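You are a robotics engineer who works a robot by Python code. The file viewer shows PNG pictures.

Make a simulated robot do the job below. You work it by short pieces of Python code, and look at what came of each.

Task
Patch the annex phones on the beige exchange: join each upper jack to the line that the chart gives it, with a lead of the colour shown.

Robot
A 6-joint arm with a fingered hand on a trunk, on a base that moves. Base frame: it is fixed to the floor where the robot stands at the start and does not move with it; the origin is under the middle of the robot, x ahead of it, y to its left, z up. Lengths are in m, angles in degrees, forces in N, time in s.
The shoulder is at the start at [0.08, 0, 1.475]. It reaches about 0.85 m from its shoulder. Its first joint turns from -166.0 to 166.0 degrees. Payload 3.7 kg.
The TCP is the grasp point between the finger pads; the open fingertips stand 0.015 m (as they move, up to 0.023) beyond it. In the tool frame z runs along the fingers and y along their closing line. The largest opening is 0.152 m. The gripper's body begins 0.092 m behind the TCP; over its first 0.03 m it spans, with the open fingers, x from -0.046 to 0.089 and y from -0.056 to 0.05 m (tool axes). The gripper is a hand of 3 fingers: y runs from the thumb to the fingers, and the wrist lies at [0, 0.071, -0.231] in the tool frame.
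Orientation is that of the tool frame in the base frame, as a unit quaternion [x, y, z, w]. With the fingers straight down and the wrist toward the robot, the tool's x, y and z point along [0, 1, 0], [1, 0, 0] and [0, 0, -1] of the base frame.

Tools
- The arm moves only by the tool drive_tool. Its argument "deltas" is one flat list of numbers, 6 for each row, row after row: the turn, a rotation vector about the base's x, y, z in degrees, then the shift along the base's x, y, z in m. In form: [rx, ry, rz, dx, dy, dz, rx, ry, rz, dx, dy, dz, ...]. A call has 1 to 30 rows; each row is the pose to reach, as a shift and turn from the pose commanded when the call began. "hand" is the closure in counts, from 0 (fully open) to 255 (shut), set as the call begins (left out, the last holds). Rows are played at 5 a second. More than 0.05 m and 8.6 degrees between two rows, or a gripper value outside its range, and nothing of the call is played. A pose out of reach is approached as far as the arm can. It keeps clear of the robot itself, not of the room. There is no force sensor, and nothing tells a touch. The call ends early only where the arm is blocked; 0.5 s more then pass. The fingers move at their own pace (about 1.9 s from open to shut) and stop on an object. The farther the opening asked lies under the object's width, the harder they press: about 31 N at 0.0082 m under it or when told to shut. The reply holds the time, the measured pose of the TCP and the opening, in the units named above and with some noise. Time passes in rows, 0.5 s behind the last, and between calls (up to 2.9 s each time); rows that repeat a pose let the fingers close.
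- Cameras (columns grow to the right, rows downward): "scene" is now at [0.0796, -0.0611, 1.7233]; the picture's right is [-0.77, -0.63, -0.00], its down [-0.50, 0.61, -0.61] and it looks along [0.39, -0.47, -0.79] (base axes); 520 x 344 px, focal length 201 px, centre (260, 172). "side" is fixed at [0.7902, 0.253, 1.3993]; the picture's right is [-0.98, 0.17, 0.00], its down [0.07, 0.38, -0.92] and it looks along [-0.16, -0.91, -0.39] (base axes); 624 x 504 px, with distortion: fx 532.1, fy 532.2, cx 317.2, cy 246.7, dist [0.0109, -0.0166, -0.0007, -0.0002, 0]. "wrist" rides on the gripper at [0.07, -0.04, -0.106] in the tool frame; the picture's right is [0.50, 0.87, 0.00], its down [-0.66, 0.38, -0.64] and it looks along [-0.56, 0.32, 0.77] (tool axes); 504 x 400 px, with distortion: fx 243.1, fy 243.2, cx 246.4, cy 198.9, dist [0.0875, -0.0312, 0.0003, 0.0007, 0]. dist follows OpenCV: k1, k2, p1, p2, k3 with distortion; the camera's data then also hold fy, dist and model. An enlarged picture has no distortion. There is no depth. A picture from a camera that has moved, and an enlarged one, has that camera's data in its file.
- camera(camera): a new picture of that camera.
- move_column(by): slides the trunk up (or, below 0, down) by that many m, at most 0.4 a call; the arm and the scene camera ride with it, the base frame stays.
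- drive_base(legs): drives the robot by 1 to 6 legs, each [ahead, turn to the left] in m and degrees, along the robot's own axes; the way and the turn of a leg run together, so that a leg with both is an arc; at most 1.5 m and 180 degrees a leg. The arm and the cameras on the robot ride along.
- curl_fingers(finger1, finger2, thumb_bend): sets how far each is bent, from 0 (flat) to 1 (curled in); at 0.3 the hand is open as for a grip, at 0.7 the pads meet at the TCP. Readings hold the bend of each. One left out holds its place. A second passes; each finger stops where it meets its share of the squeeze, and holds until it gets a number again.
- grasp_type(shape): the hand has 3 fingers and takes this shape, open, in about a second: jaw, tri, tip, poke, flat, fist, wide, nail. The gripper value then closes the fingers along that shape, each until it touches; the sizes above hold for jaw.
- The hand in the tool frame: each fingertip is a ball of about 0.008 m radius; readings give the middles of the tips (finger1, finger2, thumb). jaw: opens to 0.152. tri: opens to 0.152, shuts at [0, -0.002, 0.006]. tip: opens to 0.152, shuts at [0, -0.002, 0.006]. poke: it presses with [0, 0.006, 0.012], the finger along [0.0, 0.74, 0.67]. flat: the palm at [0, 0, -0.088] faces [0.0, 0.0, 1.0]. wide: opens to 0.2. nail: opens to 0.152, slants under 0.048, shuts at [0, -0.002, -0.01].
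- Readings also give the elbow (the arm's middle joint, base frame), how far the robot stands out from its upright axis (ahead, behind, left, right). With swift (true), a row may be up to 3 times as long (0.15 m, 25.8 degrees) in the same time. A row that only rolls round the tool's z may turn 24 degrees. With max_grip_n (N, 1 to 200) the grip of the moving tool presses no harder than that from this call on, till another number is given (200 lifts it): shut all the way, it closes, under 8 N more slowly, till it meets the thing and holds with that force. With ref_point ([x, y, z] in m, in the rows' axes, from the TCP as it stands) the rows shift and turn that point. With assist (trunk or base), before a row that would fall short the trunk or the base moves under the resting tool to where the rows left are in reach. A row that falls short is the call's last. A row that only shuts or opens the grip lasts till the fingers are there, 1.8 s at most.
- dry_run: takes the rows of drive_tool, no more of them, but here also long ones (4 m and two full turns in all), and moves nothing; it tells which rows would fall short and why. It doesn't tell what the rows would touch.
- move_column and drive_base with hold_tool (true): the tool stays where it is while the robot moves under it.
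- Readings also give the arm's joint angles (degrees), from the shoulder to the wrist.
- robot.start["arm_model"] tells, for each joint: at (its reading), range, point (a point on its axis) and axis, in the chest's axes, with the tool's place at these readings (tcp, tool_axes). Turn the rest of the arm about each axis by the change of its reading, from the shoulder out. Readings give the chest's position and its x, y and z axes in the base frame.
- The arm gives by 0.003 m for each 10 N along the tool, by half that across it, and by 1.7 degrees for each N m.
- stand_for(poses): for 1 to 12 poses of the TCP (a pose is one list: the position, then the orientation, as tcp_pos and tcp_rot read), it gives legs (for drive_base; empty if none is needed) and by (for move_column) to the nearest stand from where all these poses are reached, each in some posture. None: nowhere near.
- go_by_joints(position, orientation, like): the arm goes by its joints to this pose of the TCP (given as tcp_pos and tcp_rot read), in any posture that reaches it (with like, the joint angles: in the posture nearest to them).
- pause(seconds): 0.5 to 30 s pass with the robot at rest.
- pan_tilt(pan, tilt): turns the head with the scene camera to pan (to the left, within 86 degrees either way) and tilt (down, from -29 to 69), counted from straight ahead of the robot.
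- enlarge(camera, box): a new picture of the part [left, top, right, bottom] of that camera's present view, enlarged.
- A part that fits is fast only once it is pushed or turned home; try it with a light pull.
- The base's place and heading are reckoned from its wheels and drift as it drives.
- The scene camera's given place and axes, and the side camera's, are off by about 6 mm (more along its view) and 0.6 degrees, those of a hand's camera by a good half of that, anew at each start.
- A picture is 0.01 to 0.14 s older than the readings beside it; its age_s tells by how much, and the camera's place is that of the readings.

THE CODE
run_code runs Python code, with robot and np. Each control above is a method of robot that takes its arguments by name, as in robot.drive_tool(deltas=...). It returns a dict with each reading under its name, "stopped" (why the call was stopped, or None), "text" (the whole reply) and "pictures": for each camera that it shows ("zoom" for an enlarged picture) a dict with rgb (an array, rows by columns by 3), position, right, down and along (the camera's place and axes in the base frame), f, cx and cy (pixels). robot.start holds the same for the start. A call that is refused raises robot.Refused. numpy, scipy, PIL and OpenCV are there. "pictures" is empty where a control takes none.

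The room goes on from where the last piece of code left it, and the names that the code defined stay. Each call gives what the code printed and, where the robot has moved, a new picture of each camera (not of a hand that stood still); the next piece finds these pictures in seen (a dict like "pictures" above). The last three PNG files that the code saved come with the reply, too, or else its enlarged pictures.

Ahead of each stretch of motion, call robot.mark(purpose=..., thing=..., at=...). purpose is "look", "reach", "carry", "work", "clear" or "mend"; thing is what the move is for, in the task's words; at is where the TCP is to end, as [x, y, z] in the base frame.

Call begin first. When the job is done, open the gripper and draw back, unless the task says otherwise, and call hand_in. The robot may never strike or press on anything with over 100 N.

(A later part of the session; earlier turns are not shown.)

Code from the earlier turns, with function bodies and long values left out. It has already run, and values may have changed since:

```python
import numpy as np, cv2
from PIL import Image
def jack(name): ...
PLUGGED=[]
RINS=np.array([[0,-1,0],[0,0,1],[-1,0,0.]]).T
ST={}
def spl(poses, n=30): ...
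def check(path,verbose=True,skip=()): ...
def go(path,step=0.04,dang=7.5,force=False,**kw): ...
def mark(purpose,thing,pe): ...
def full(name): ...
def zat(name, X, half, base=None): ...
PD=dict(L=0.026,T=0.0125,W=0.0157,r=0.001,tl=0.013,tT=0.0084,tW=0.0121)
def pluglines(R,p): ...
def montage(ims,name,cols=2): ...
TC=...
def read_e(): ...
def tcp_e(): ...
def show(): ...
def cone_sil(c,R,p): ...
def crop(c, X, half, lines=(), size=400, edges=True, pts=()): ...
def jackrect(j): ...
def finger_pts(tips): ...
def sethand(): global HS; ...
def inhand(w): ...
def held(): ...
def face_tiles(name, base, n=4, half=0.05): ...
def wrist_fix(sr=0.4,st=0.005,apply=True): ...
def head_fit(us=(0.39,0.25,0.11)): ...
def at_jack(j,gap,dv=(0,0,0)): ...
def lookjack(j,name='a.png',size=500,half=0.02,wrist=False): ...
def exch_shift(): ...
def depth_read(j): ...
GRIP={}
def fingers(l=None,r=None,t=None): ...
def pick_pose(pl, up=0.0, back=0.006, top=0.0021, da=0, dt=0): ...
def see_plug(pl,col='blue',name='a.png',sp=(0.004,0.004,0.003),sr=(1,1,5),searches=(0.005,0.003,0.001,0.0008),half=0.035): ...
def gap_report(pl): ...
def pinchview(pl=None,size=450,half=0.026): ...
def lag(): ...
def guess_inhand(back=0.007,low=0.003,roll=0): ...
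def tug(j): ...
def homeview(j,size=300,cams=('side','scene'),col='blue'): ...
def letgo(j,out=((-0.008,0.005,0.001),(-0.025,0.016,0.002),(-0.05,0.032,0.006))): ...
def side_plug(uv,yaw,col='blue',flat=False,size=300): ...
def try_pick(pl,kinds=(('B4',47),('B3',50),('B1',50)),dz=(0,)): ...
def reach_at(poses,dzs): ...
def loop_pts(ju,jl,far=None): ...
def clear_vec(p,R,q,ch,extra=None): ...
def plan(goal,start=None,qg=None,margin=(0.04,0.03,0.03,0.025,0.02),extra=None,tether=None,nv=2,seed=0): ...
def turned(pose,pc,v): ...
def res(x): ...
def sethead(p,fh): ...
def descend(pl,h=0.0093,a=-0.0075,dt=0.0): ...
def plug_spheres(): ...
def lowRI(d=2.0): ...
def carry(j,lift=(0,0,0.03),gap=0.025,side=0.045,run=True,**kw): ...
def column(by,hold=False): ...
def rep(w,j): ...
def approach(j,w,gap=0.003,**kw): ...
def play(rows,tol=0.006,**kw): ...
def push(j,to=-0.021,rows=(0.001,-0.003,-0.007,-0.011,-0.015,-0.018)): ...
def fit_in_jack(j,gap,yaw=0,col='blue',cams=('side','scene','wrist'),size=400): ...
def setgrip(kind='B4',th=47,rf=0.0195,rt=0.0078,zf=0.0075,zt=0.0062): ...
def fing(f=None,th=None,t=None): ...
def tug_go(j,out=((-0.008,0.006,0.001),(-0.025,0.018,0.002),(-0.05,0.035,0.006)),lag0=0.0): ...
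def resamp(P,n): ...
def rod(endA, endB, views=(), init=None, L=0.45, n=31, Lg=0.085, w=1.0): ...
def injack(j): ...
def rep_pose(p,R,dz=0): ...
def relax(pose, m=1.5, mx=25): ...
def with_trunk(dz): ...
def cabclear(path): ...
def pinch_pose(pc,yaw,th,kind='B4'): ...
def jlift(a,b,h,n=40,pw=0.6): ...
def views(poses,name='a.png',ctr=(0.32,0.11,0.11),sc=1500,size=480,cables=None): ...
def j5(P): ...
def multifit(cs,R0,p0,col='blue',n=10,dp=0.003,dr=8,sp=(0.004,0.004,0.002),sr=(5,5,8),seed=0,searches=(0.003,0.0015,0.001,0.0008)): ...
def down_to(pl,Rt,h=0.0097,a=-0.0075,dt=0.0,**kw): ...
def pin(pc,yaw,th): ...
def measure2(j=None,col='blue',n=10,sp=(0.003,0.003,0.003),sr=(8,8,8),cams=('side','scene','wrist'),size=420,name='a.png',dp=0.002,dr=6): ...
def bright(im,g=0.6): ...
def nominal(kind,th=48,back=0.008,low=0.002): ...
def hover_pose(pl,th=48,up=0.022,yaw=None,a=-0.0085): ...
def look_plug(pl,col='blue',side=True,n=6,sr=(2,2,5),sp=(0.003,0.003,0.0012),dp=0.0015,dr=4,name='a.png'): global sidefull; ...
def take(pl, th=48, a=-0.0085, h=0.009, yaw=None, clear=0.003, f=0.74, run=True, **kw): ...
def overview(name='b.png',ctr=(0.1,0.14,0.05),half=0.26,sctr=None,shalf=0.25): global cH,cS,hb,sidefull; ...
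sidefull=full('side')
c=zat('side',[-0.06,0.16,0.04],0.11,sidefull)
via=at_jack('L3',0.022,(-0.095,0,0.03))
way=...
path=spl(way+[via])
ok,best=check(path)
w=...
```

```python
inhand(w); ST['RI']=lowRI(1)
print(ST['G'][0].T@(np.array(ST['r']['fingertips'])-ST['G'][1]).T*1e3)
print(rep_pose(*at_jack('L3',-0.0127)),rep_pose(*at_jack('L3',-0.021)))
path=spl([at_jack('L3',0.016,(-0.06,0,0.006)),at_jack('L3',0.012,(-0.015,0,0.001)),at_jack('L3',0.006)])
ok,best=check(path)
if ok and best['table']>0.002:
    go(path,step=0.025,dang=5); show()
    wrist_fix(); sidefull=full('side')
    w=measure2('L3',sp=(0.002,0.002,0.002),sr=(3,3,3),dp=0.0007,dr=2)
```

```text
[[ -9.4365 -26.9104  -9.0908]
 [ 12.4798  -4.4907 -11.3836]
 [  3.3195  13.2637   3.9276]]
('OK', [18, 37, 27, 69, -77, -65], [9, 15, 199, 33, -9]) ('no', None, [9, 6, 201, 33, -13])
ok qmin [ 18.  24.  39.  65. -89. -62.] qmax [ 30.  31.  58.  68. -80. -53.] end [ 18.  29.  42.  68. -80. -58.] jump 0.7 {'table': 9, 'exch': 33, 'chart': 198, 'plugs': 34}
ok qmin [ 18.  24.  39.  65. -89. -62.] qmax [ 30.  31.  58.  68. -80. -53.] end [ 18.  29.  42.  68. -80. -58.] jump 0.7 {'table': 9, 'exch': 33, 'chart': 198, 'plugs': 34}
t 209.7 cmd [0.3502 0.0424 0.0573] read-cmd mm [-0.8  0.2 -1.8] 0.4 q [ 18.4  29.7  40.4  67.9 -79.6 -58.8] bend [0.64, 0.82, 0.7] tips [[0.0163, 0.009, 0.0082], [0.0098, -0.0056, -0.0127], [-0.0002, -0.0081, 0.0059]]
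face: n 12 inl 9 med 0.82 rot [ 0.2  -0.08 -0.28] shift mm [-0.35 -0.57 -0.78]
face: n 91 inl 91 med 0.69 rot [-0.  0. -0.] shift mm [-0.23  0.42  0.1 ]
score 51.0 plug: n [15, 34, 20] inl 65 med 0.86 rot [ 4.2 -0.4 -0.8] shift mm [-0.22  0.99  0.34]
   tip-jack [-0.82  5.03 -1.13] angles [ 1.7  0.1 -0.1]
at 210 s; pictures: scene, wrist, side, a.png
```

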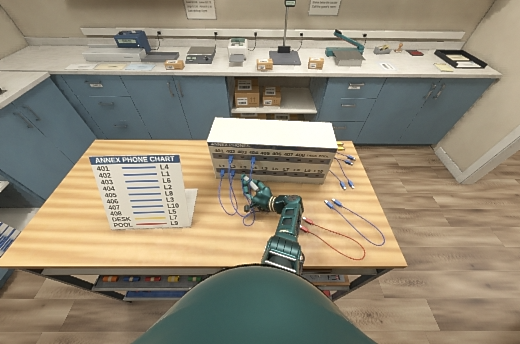

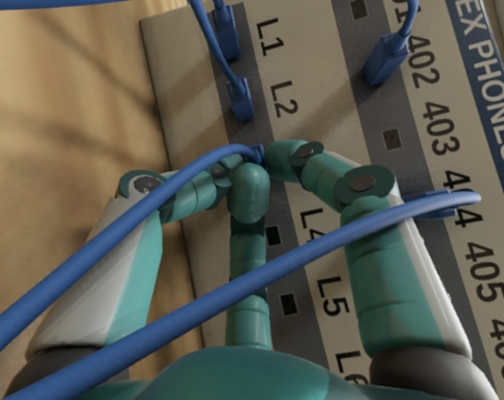

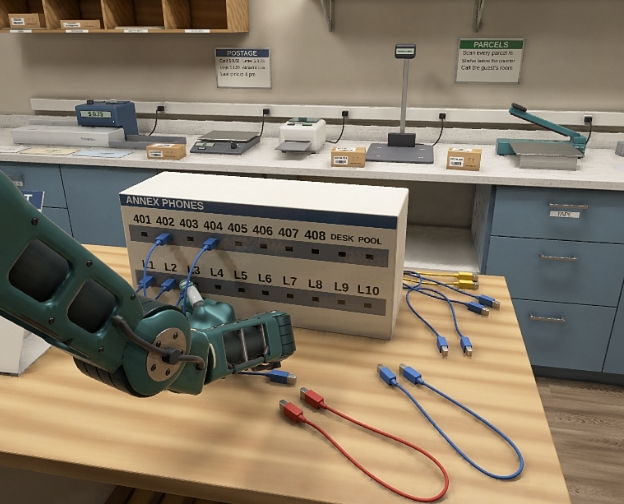

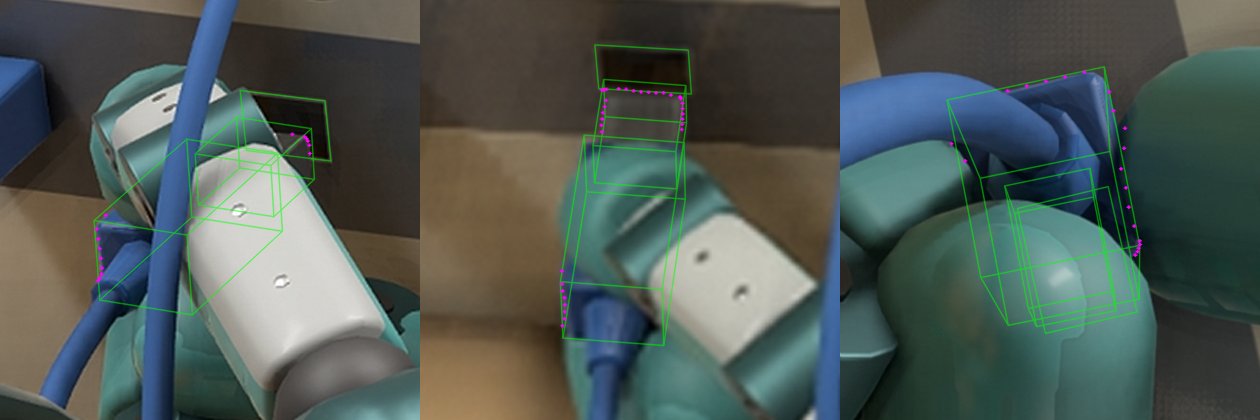

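```python
inhand(w); mark('carry','blue lead for 406 and L3 to jack L3',at_jack('L3',-0.0127)[0])
column(-0.03,hold=True); show(); wrist_fix(); sidefull=full('side')
w=measure2('L3',sp=(0.002,0.002,0.002),sr=(3,3,3),dp=0.0007,dr=2); print(rep_pose(*at_jack('L3',-0.021)))
```

```text
t 210.9 cmd [0.3492 0.0418 0.0561] read-cmd mm [-0.1  0.4 -0.5] 0.1 q [ 18.4  26.3  53.6  66.5 -83.5 -49.6] bend [0.64, 0.82, 0.7] tips [[0.0163, 0.009, 0.0082], [0.0098, -0.0056, -0.0127], [-0.0002, -0.0081, 0.0059]]
face: n 11 inl 8 med 0.62 rot [0.07 0.04 0.06] shift mm [-0.33 -0.19  0.06]
face: n 85 inl 85 med 0.61 rot [ 0.01  0.01 -0.01] shift mm [-0.08  0.72  0.06]
score 45.7 plug: n [14, 32, 17] inl 57 med 0.82 rot [1.1 0.7 0.4] shift mm [-0.07 -0.26 -0.39]
   tip-jack [-0.73  4.57 -1.4 ] angles [ 0.7  0.4 -0.2]
('OK', [17, 32, 45, 65, -81, -52], [10, 7, 201, 34, -13])
at 211 s; pictures: scene, wrist, side, a.png
```

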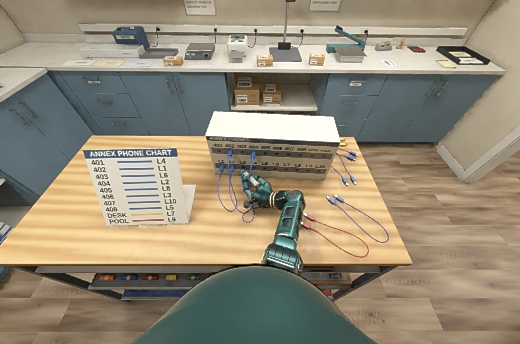

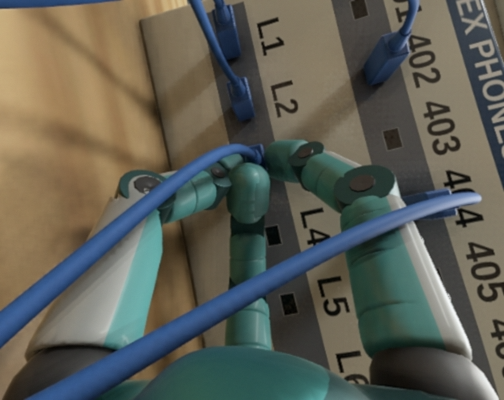

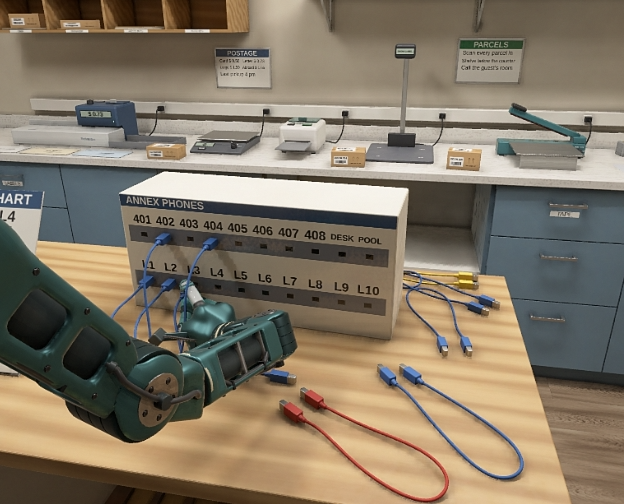

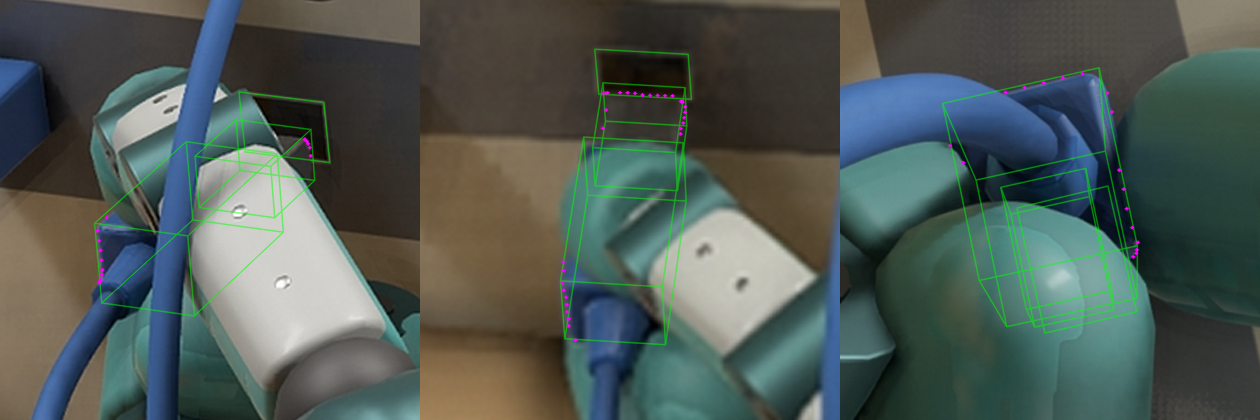

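```python
code=r'''
def enter(j,w,to=-0.0112):
    inhand(w); mark('work',ST.get('what','blue lead')+' into jack '+j,at_jack(j,-0.0127)[0])
    n0=read_e()[0][1]-tcp_e()[0][1]
    play([at_jack(j,g) for g in (0.0025,0.0,-0.003,-0.007,-0.0098,to)],tol=0.012); lag()
    d=read_e()[0][1]-tcp_e()[0][1]-n0; print('held back mm',round(d*1e3,1)); return d
def gp(): return np.array([0.0070 if GRIP['kind']=='B4' else -0.0070,-0.0010,0.0070])
def behind(j,n=0.0378,du=0.0003):
    p,R=tcp_e(); fing(f=0.61,th=0.67)
    tg=jack(j)+[du,n,0.0003*(1 if GRIP['kind']=='B4' else -1)]-R@gp(); print('back mm',((tg-p)*1e3).round(1))
    play([(p+(tg-p)*np.array([s*s,s,s]),R) for s in (0.55,1)]); lag()
def look_in(j,col='blue',gap=0.0028,cams=('side','scene','wrist'),name='a.png'):
    global sidefull
    g=(RINS,jack(j)+[0,PD['L']/2+gap,0]); cs=[]
    if 'side' in cams: sidefull=full('side'); cs.append(zat('side',g[1],0.03,sidefull))
    if 'scene' in cams: b,fh=head_fit(); cs.append(zat('scene',g[1],0.03,b.moved(*fh)).moved(*fh))
    if 'wrist' in cams: cs.append(zat('wrist',g[1]+[0,0.01,0],0.024))
    ST['usetip']=False; w=multifit(cs,*g,col=col,sp=(0.003,0.0015,0.0015),sr=(3,4,4),n=6,dp=0.001,dr=2); ST['usetip']=True; rep(w,j)
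    print('   rear-jack',((w[1]-w[0][:,0]*PD['L']/2-jack(j))*1e3).round(1))
    montage([bright(crop(c,w[1]+[0,0.004,0],0.026 if c.depth(w[1])[0]>0.3 else 0.02,pluglines(*w)[:12]+jackrect(j),size=380),0.8) for c in cs],name,cols=3); return w
def press(j,du=0.0,d=0.0095):
    fing(f=0.74,th=0.70); p,R=tcp_e()
    play([(p+[du*0.7,-0.002,0],R),(p+[du,-0.0055,0],R),(p+[du,-d,0],R)],tol=0.012); lag()
'''
open('lib16.py','w').write(code); exec(code)
d=enter('L3',w)
if d<0.003:
    behind('L3'); wrist_fix(); w=look_in('L3')
```

```text
lag mm [-0.6  2.3 -0.9] rot [-0.3 -0.   0.5] tips [[0.0163, 0.009, 0.0082], [0.0098, -0.0056, -0.0127], [-0.0002, -0.0081, 0.0059]]
held back mm 2.1
back mm [ 3.9 12.7  0.9]
lag mm [ 0.7 -0.5 -1. ] rot [-0.2 -0.1  0.1] tips [[0.0216, 0.0129, 0.007], [0.0087, -0.0055, -0.0119], [-0.0006, -0.0147, 0.0063]]
face: n 10 inl 9 med 0.31 rot [-0.08 -0.09 -0.  ] shift mm [-0.27  0.09 -0.8 ]
face: n 84 inl 84 med 0.64 rot [ 0.01  0.01 -0.01] shift mm [ 0.46  0.35 -0.15]
score 39.4 plug: n [11, 19, 13] inl 43 med 0.34 rot [ 3.1 -1.6  1.8] shift mm [-2.34  0.93  0.04]
   tip-jack [-0.58 -6.86  0.21] angles [-1.6 -2.1  0.4]
   rear-jack [ 0.9 33.1  0.6]
at 215 s; pictures: scene, wrist, side, a.png
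```

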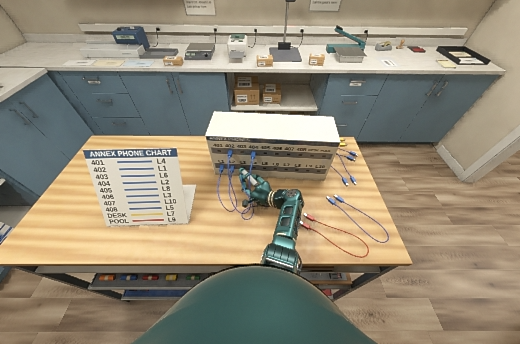

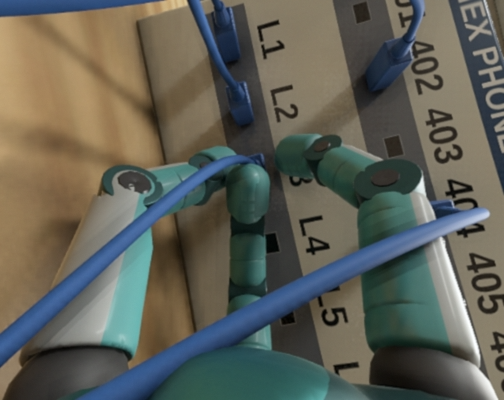

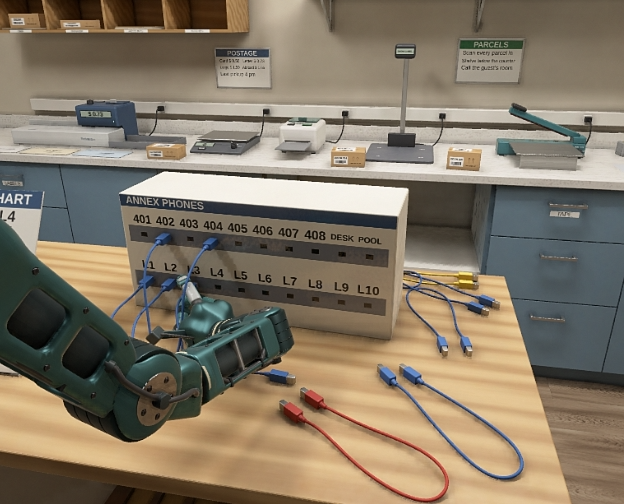

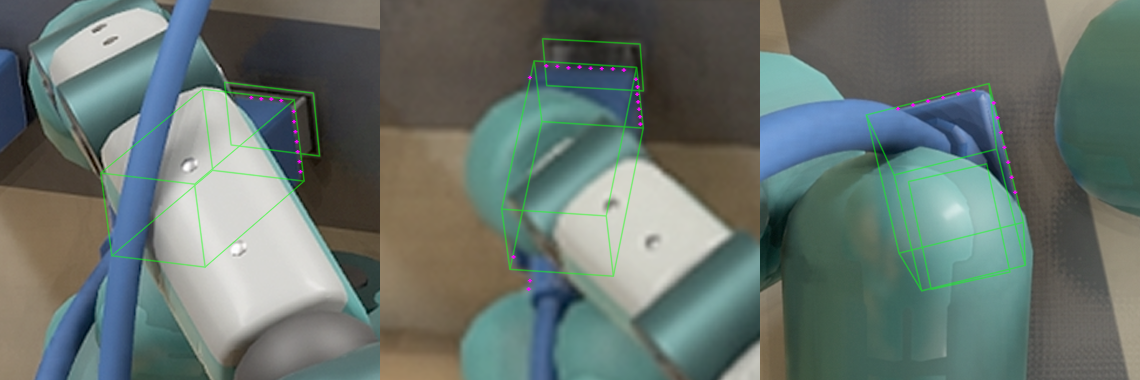

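```python
def press(j,du=0.0,n=0.0272):
    fing(f=0.74,th=0.70); p,R=tcp_e(); d=(p+R@gp())[1]-n
    play([(p+[du*0.7,-0.25*d,0],R),(p+[du,-0.55*d,0],R),(p+[du,-0.8*d,0],R),(p+[du,-d,0],R)],tol=0.012); lag()
press('L3',du=-0.0007)
w=look_in('L3',gap=0.0,cams=('side','scene'))
```

```text
lag mm [ 0.2  8.7 -0.2] rot [-0.3 -0.   0.9] tips [[0.0132, 0.0069, 0.007], [0.0087, -0.0055, -0.0119], [0.0001, -0.0092, 0.0084]]
face: n 84 inl 84 med 0.63 rot [ 0.01  0.   -0.  ] shift mm [ 0.32  0.41 -0.14]
score 25.5 plug: n [5, 22] inl 27 med 0.21 rot [ 3.2 -2.2  6.7] shift mm [-3.59 -0.63 -0.75]
   tip-jack [-0.77 -9.46  2.54] angles [ 1.2 -2.5  7.5]
   rear-jack [ 1.  30.3 -2. ]
at 217 s; pictures: scene, wrist, side, a.png
```

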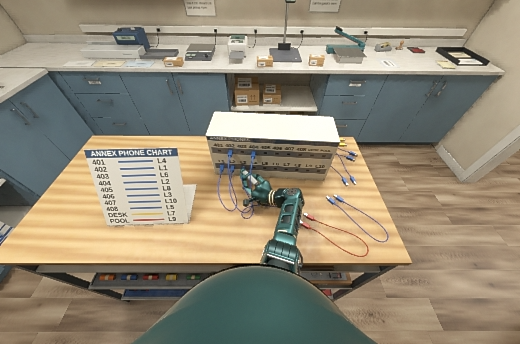

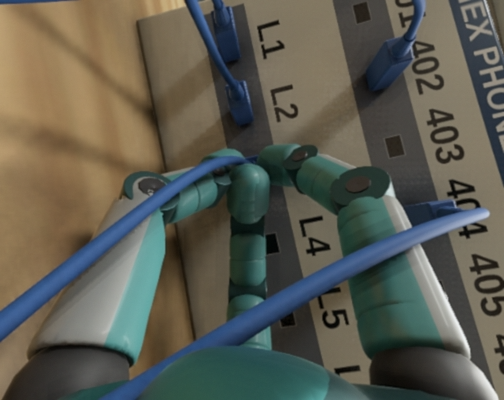

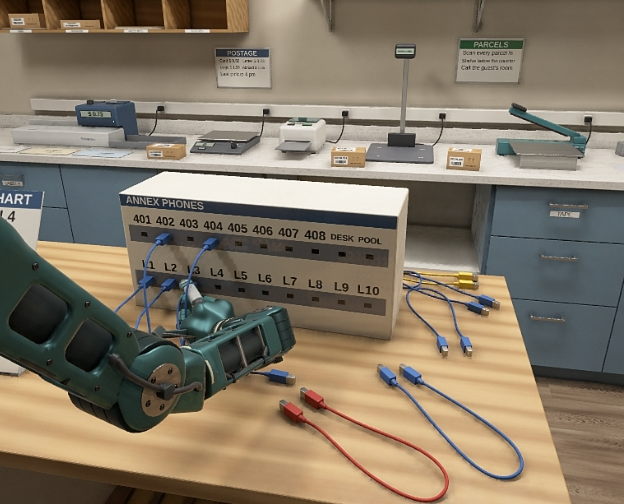

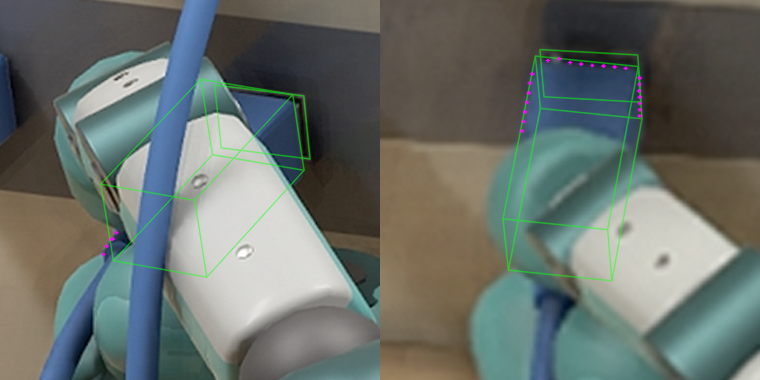

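```python
f=wrist_fix(apply=False,st=0.01)
Rt=f[0]@TC[0].T; pt=f[1]-Rt@TC[1]; T=np.array(ST['r']['fingertips'])@Rt.T+pt
print('true - cmd',((pt-tcp_e()[0])*1e3).round(1)); print('tips - jack mm',((T-jack('L3'))*1e3).round(1))
p,R=read_e(); print('by reading',((np.array(ST['r']['fingertips'])@R.T+p-jack('L3'))*1e3).round(1)); exch_shift()
montage([bright(x,0.7) for x in lookjack('L3',name=None,size=500,half=0.022)]+[bright(crop(zat('wrist',jack('L3')+[0,0.036,0],0.026),jack('L3')+[0,0.036,0],0.02,size=500,edges=False),0.7)],'a.png',cols=3)
```

```text
face: n 11 inl 10 med 0.62 rot [-0.19  0.06  0.77] shift mm [-1.32  8.66 -0.36]
true - cmd [0.4 8.9 0. ]
tips - jack mm [[ -1.3  36.2   9.8]
 [-10.2  52.6  -3.7]
 [  1.6  35.  -10.8]]
by reading [[ -1.5  36.1   9.5]
 [-10.4  52.4  -4. ]
 [  1.4  34.8 -11.1]]
exchange seen shifted by mm [0.   0.   0.01] 27
at 217 s; pictures: a.png
```

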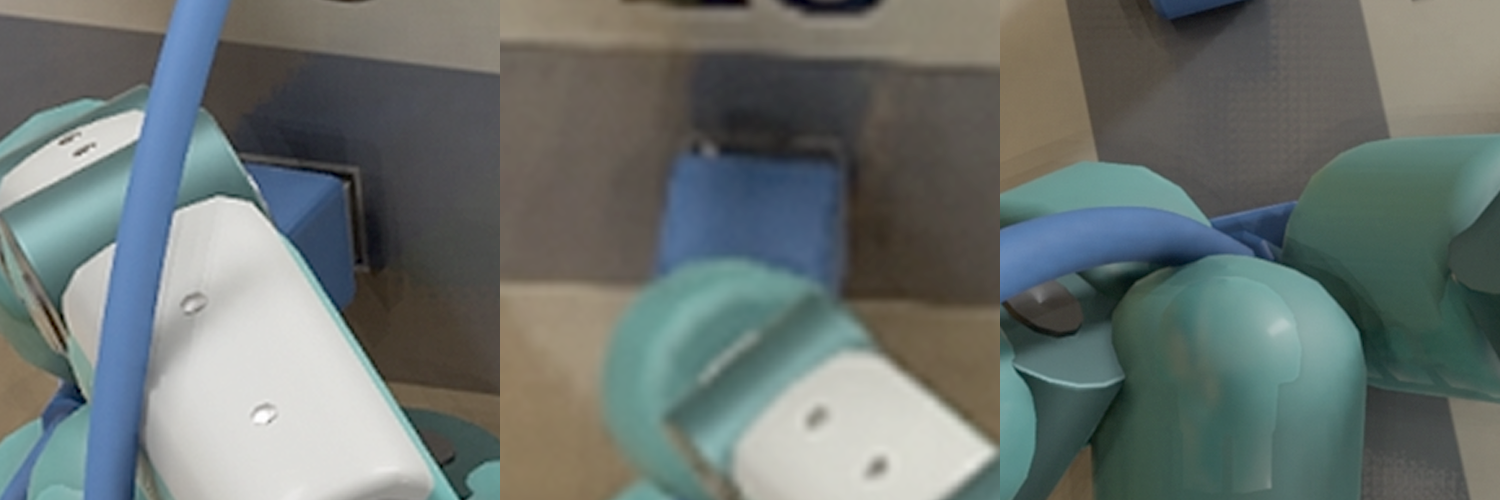

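```python
p,R=tcp_e(); p0=p.copy()
play([(p+[-0.0012,0.001,0.0005],R),(p+[-0.0024,0.001,0.001],R)],tol=0.014); lag()
w=look_in('L3',gap=0.001,cams=('side','scene'))
```

```text
lag mm [ 0.6  4.8 -0.7] rot [-0.2  0.   0.7] tips [[0.0122, 0.0072, 0.0059], [0.0087, -0.0055, -0.0119], [-0.0008, -0.0103, 0.0074]]
face: n 84 inl 84 med 0.6 rot [ 0.    0.01 -0.01] shift mm [ 0.45  0.36 -0.28]
score 19.5 plug: n [3, 18] inl 21 med 0.38 rot [-1.1 -0.4  3.9] shift mm [ 1.91 -0.21  0.71]
   tip-jack [ -0.04 -12.32   0.26] angles [1.6 1.4 3.5]
   rear-jack [-1.  27.6 -1.5]
at 218 s; pictures: scene, wrist, side, a.png
```

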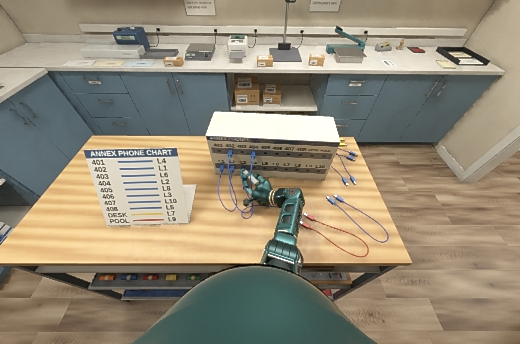

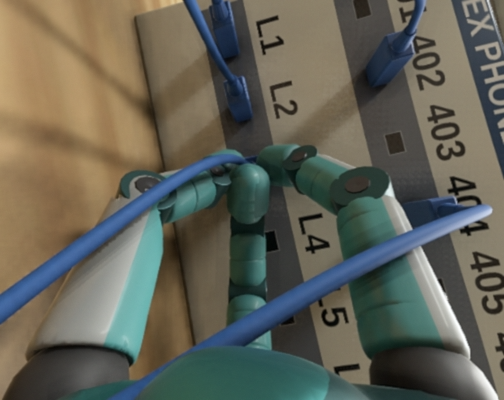

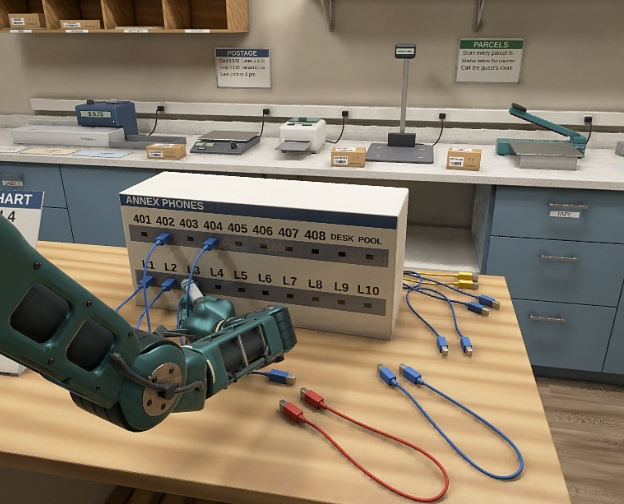

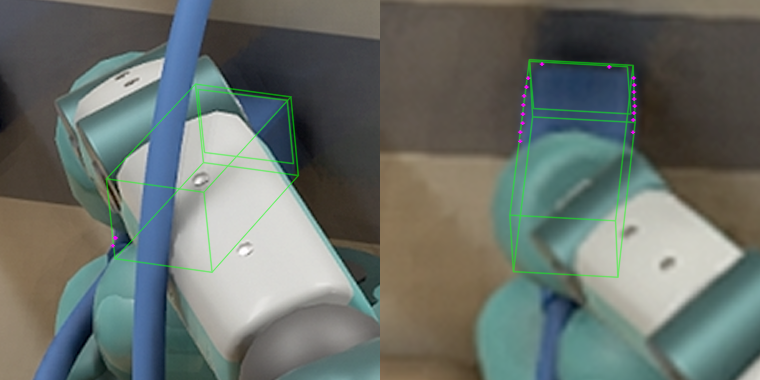

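```python
p,R=tcp_e(); ST['cmd']=(p,R)
def tug_go(j,out=((-0.008,0.003,0.001),(-0.03,0.008,0.005),(-0.06,0.012,0.012),(-0.09,0.018,0.022),(-0.11,0.024,0.034)),lag0=0.0,du=0.0):
    p,R=tcp_e(); n0=read_e()[0][1]-lag0; d=n0-p[1]; e=np.array([0,1.,0]); p=p+[du,0,0]
    r=play([(p+e*d*0.6,R),(p+e*(d+0.003),R)],tol=0.012); n1=read_e()[0][1]-lag0; print('gave under pull mm',round((n1-n0)*1e3,1)); lag()
    if n1-n0>0.0024: print('PULL FREED IT?'); return False
    p=p+e*(d+0.0008); r=play([(p,R)])
    mark('clear',ST.get('what','blue lead')+' in jack '+j,p+out[-1])
    fing(f=0.60,th=0.66); PLUGGED.append(j)
    play([(p+x,R) for x in out]); return True
ok=tug_go('L3',du=0.001); print(ok); show()
overview(ctr=(0.22,0.14,0.03),half=0.2,shalf=0.2)
montage(homeview('L3',size=400),'a.png',cols=4)
```

```text
gave under pull mm 2.3
lag mm [-0.5 -0.7  2.5] rot [-0.1  0.1  0.3] tips [[0.0095, 0.0059, 0.0062], [0.0087, -0.0055, -0.0119], [-0.0008, -0.0103, 0.0074]]
True
t 221.8 cmd [0.2415 0.0587 0.0928] read-cmd mm [-0.4 -0.2  1.4] 0.4 q [ 32.   29.2  57.4  64.3 -98.  -49.6] bend [0.6, 0.82, 0.66] tips [[0.0245, 0.0145, 0.0063], [0.0099, -0.0048, -0.012], [0.0004, -0.0166, 0.006]]
face: n 82 inl 80 med 0.51 rot [ 0.01  0.01 -0.02] shift mm [ 0.39  0.4  -0.06]
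face: n 82 inl 80 med 0.5 rot [ 0.01  0.01 -0.02] shift mm [ 0.39  0.4  -0.07]
plug: n [41, 56] inl 92 med 0.78 rot [ 1.2  1.6 -0.7] shift mm [-1.12  0.18  0.53]
shoulder off the face mm 1.12
at 222 s; pictures: scene, wrist, side, b.png, a.png
```

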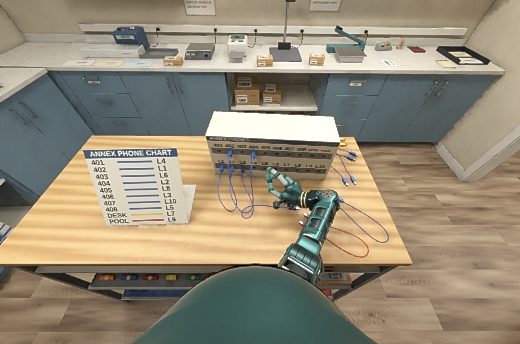

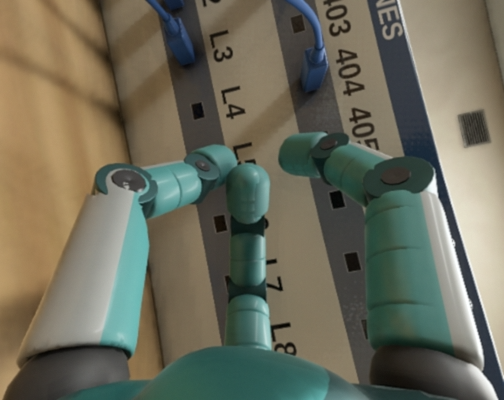

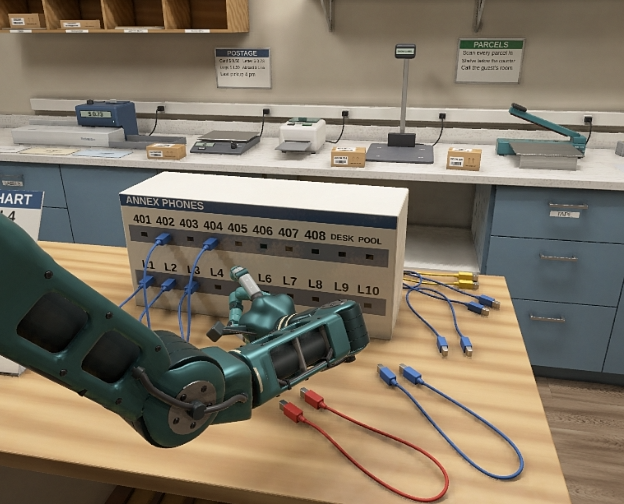

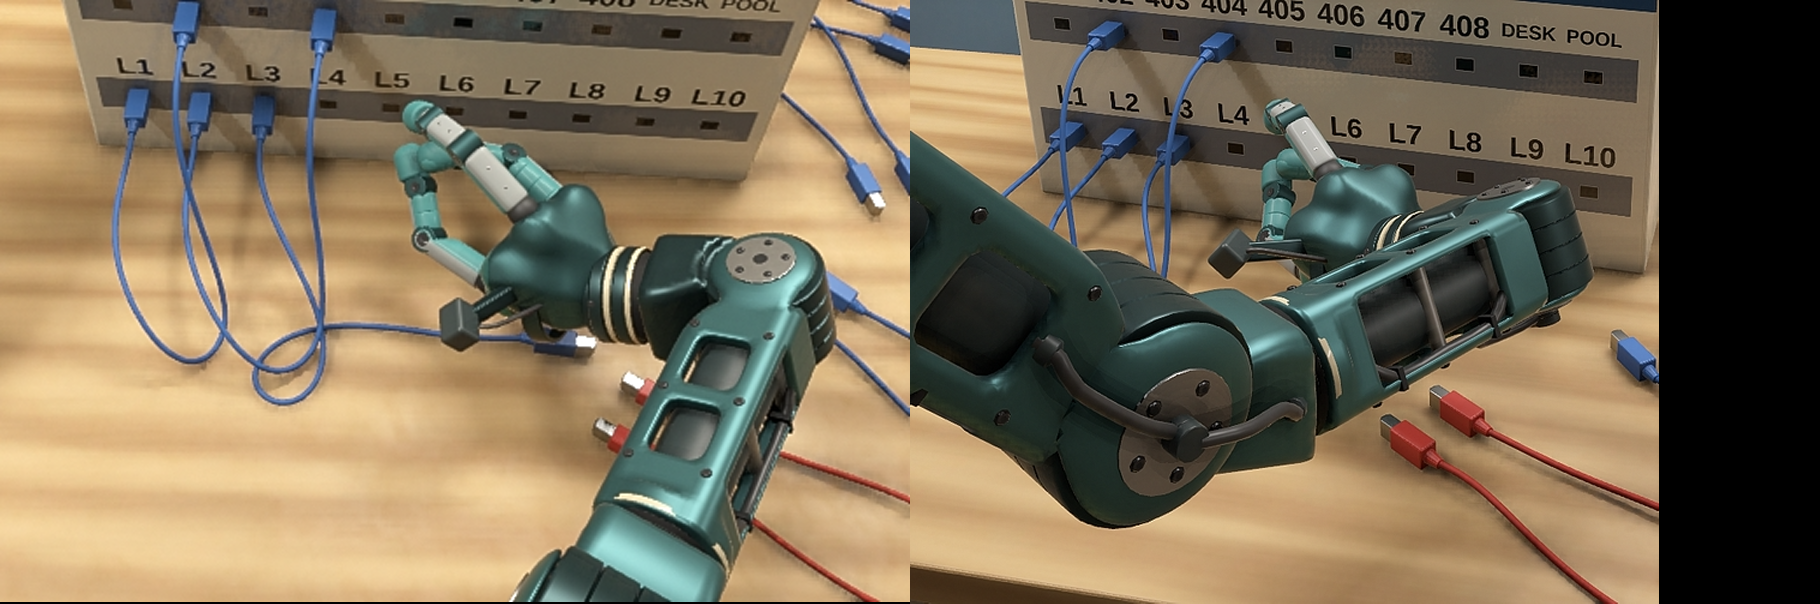

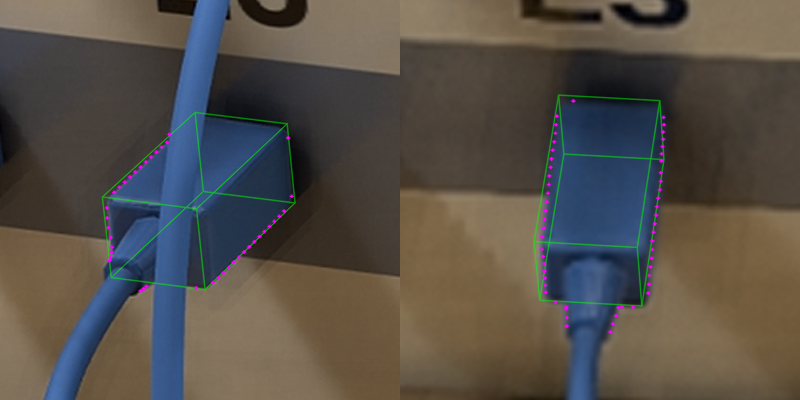

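```python
wrist_fix()
ims=homeview('L3',size=420,cams=('side','scene','wrist'))+homeview('404',size=420,cams=('side','scene','wrist'))
montage([bright(i,0.7) for i in ims],'a.png',cols=3)
_=homeview('L2'); _=homeview('L1')
```

```text
face: n 14 inl 13 med 0.41 rot [-0.05  0.05  0.07] shift mm [0.54 0.11 0.67]
face: n 82 inl 80 med 0.5 rot [ 0.01  0.01 -0.02] shift mm [-0.16  0.24  0.24]
plug: n [41, 56, 49] inl 129 med 0.97 rot [ 3.5  1.2 -0.7] shift mm [-1.3   0.4   0.69]
shoulder off the face mm 1.3
face: n 82 inl 80 med 0.5 rot [ 0.01  0.01 -0.02] shift mm [-0.15  0.24  0.24]
plug: n [46, 54, 37] inl 119 med 1.05 rot [ 1.1 -2.   0.4] shift mm [-0.92  0.12 -0.44]
shoulder off the face mm 0.92
face: n 82 inl 80 med 0.51 rot [ 0.01  0.01 -0.02] shift mm [-0.15  0.24  0.24]
plug: n [52, 56] inl 98 med 0.9 rot [-0.5 -0.3  1.7] shift mm [-0.13 -0.33  0.21]
shoulder off the face mm 0.13
face: n 82 inl 80 med 0.5 rot [ 0.01  0.01 -0.02] shift mm [-0.15  0.24  0.24]
plug: n [46, 60] inl 94 med 0.76 rot [0.7 0.6 0.9] shift mm [-0.33 -0.16  0.55]
shoulder off the face mm 0.33
at 222 s; pictures: a.png
```

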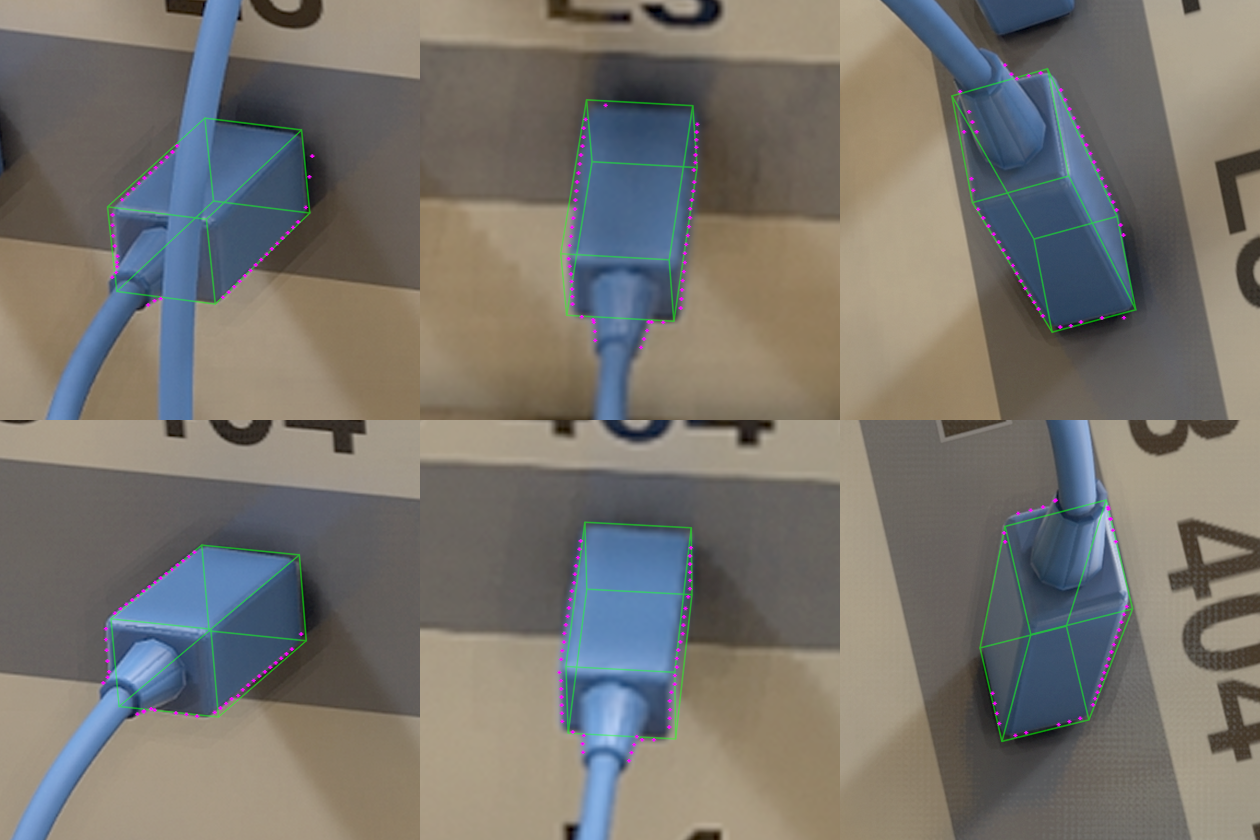

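```python
def gp(): return np.array([0.0052 if GRIP['kind']=='B4' else -0.0052,-0.0015,0.0066])
p,R=tcp_e(); PLUGGED.remove('L3')
tg=jack('L3')+[-0.0007,0.0365,0.0]-R@gp()
mark('mend','blue lead for 406 in jack L3',tg)
path=spl([(tg+[-0.06,0.008,0.010],R),(tg+[-0.02,0.003,0.001],R),(tg,R)])
go(path,step=0.03); lag(); f=wrist_fix(); print('pinch-jack',((tcp_e()[0]+tcp_e()[1]@gp()-jack('L3'))*1e3).round(1))
w=look_in('L3',gap=0.0005)
```

```text
ok qmin [ 18.  26.  54.  64. -98. -51.] qmax [ 32.  29.  57.  66. -83. -48.] end [ 18.  26.  55.  66. -83. -48.] jump 0.2 {'table': 9, 'exch': 29, 'chart': 190, 'plugs': 27}
lag mm [-0.7 -0.5 -0.8] rot [-0.1 -0.1  0.2] tips [[0.0245, 0.0145, 0.0063], [0.0091, -0.0061, -0.0118], [0.0004, -0.0166, 0.006]]
face: n 10 inl 9 med 0.7 rot [-0.09 -0.06  0.1 ] shift mm [-0.88 -0.53 -0.43]
pinch-jack [-1.3 36.  -0.2]
face: n 83 inl 83 med 0.62 rot [ 0.01  0.01 -0.01] shift mm [-0.18  0.18 -0.1 ]
score 27.5 plug: n [10, 28] inl 31 med 0.48 rot [-2.1 -0.7  1.6] shift mm [ 0.43  1.47 -0.45]
   tip-jack [  0.88 -11.38   0.97] angles [0.5 1.1 1.3]
   rear-jack [ 0.1 28.6  0.8]
at 224 s; pictures: scene, wrist, side, a.png
```

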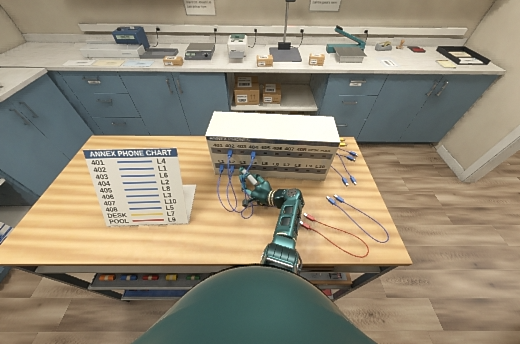

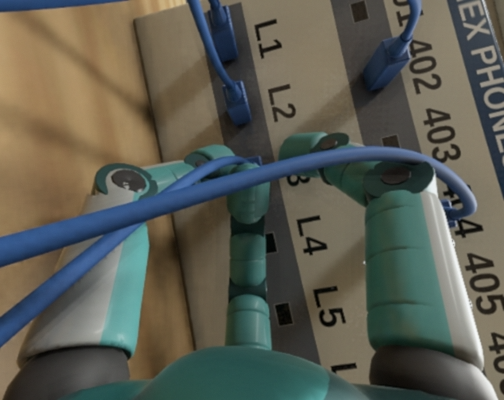

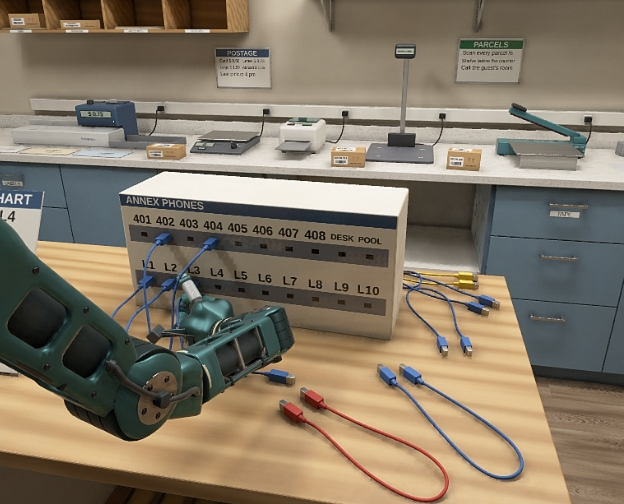

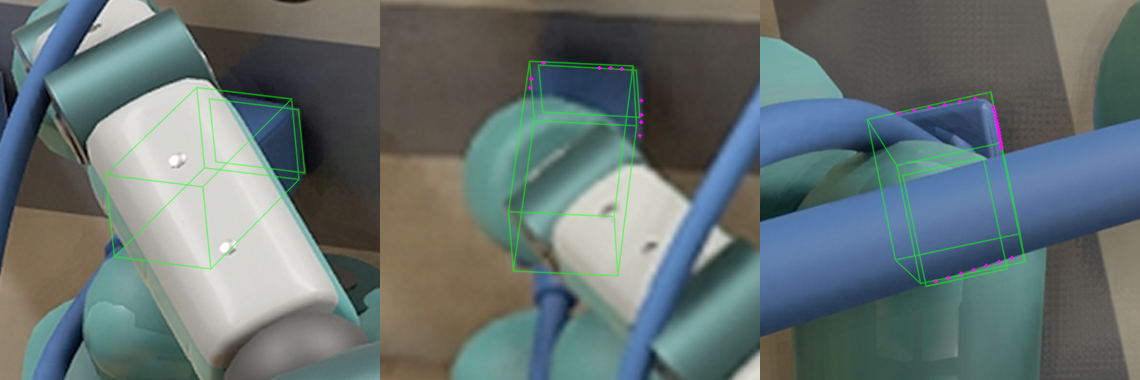

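```python
X=jack('L3')+[-0.004,0.002,0.002]
before=bright(crop(zat('side',X,0.03,sidefull),X,0.011,size=450,edges=False),0.6)
mark('work','blue lead for 406 into jack L3',tcp_e()[0]+[0,-0.003,0])
fing(f=0.74,th=0.70); lag(); p,R=tcp_e(); d=(p+R@gp())[1]-0.0258
play([(p+[0,-0.3*d,0],R),(p+[0.0003,-0.7*d,0],R),(p+[-0.0008,-d,0.0005],R),(p+[-0.0003,-d,0],R)],tol=0.014); lag()
after=bright(crop(zat('side',X,0.03,sidefull),X,0.011,size=450,edges=False),0.6)
montage([before,after],'a.png')
```

```text
lag mm [-0.2  0.9  1.7] rot [-0.1  0.1 -0. ] tips [[0.009, 0.0048, 0.0057], [0.009, -0.0052, -0.0112], [-0.0004, -0.0093, 0.0063]]
lag mm [-0.5  8.5  1.3] rot [-0.3 -0.1  0.7] tips [[0.0094, 0.0058, 0.0053], [0.0099, -0.006, -0.0134], [-0.0003, -0.0112, 0.0077]]
at 226 s; pictures: scene, wrist, side, a.png
```

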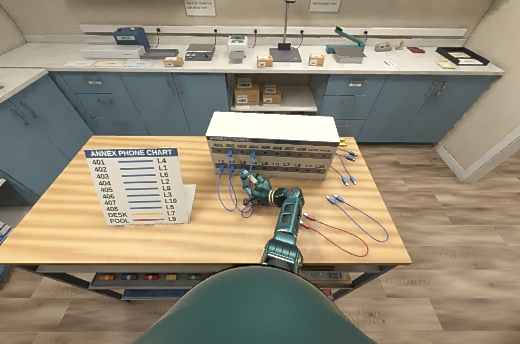

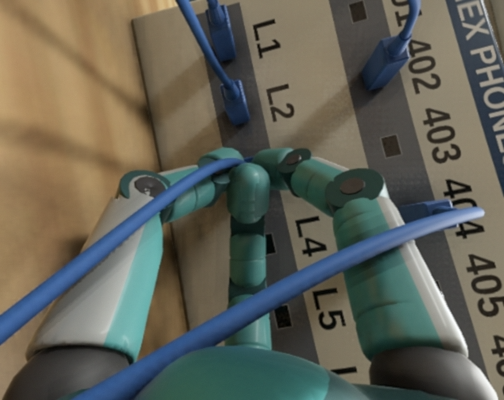

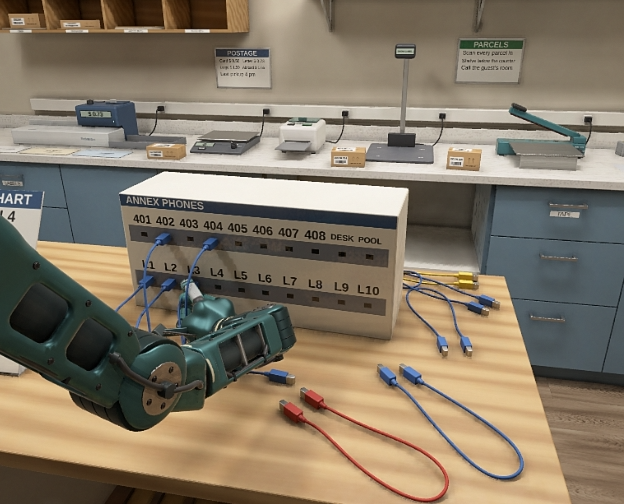

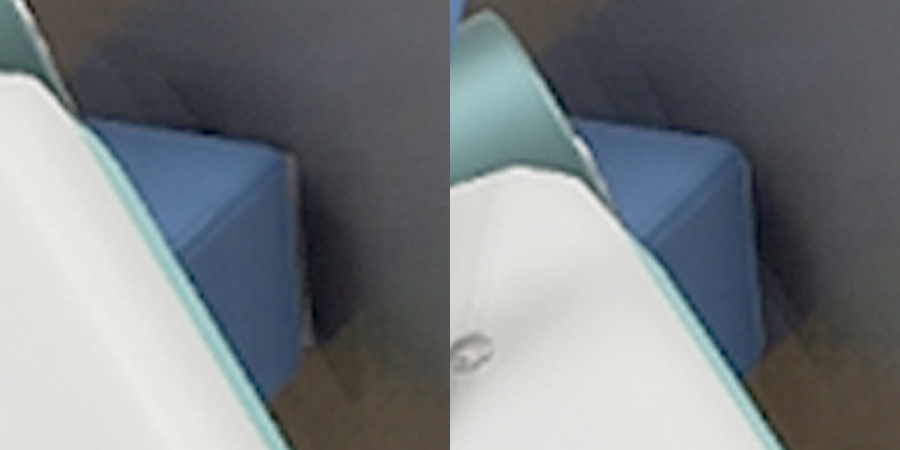

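```python
p,R=tcp_e(); ST['cmd']=(p,R)
def tug_go(j,out=((-0.008,0.003,0.001),(-0.03,0.008,0.005),(-0.06,0.012,0.012),(-0.09,0.018,0.022),(-0.11,0.024,0.034)),pull=0.0032,dv=(0,0,0),lim=0.0028):
    p,R=tcp_e(); n0=read_e()[0][1]; d=n0-p[1]; e=np.array([0,1.,0]); p=p+dv
    r=play([(p+e*d*0.6,R),(p+e*(d+pull),R)],tol=0.012); n1=read_e()[0][1]; print('gave under pull mm',round((n1-n0)*1e3,1)); lag()
    if n1-n0>lim: print('PULL FREED IT?'); return False
    p=p+e*(n1-p[1]); r=play([(p,R)])
    mark('clear',ST.get('what','blue lead')+' in jack '+j,p+out[-1])
    fing(f=0.60,th=0.66); PLUGGED.append(j)
    play([(p+x,R) for x in out]); return True
ok=tug_go('L3',dv=(0,0,0.001)); print(ok); show()
overview(ctr=(0.22,0.14,0.03),half=0.2,shalf=0.2)
montage(homeview('L3',size=400),'a.png',cols=4)
```

```text
gave under pull mm 2.0
lag mm [ 1.7 -1.2  0.5] rot [-0.   0.1 -0.1] tips [[0.0092, 0.0049, 0.0046], [0.0108, -0.006, -0.0118], [0.0005, -0.0091, 0.007]]
True
t 230.3 cmd [0.2428 0.0616 0.0944] read-cmd mm [1.1 1.  0.9] 0.1 q [ 32.1  28.2  59.1  64.4 -98.4 -49. ] bend [0.6, 0.82, 0.66] tips [[0.0238, 0.0146, 0.0055], [0.0108, -0.006, -0.0118], [0.0004, -0.0155, 0.0056]]
face: n 83 inl 81 med 0.59 rot [ 0.01  0.01 -0.01] shift mm [-0.19  0.21 -0.01]
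face: n 83 inl 81 med 0.58 rot [ 0.01  0.01 -0.02] shift mm [-0.19  0.21 -0.01]
plug: n [48, 58] inl 97 med 1.04 rot [ 1.4 -0.8  1.2] shift mm [ 0.06 -0.07 -0.01]
shoulder off the face mm -0.06
at 230 s; pictures: scene, wrist, side, b.png, a.png
```

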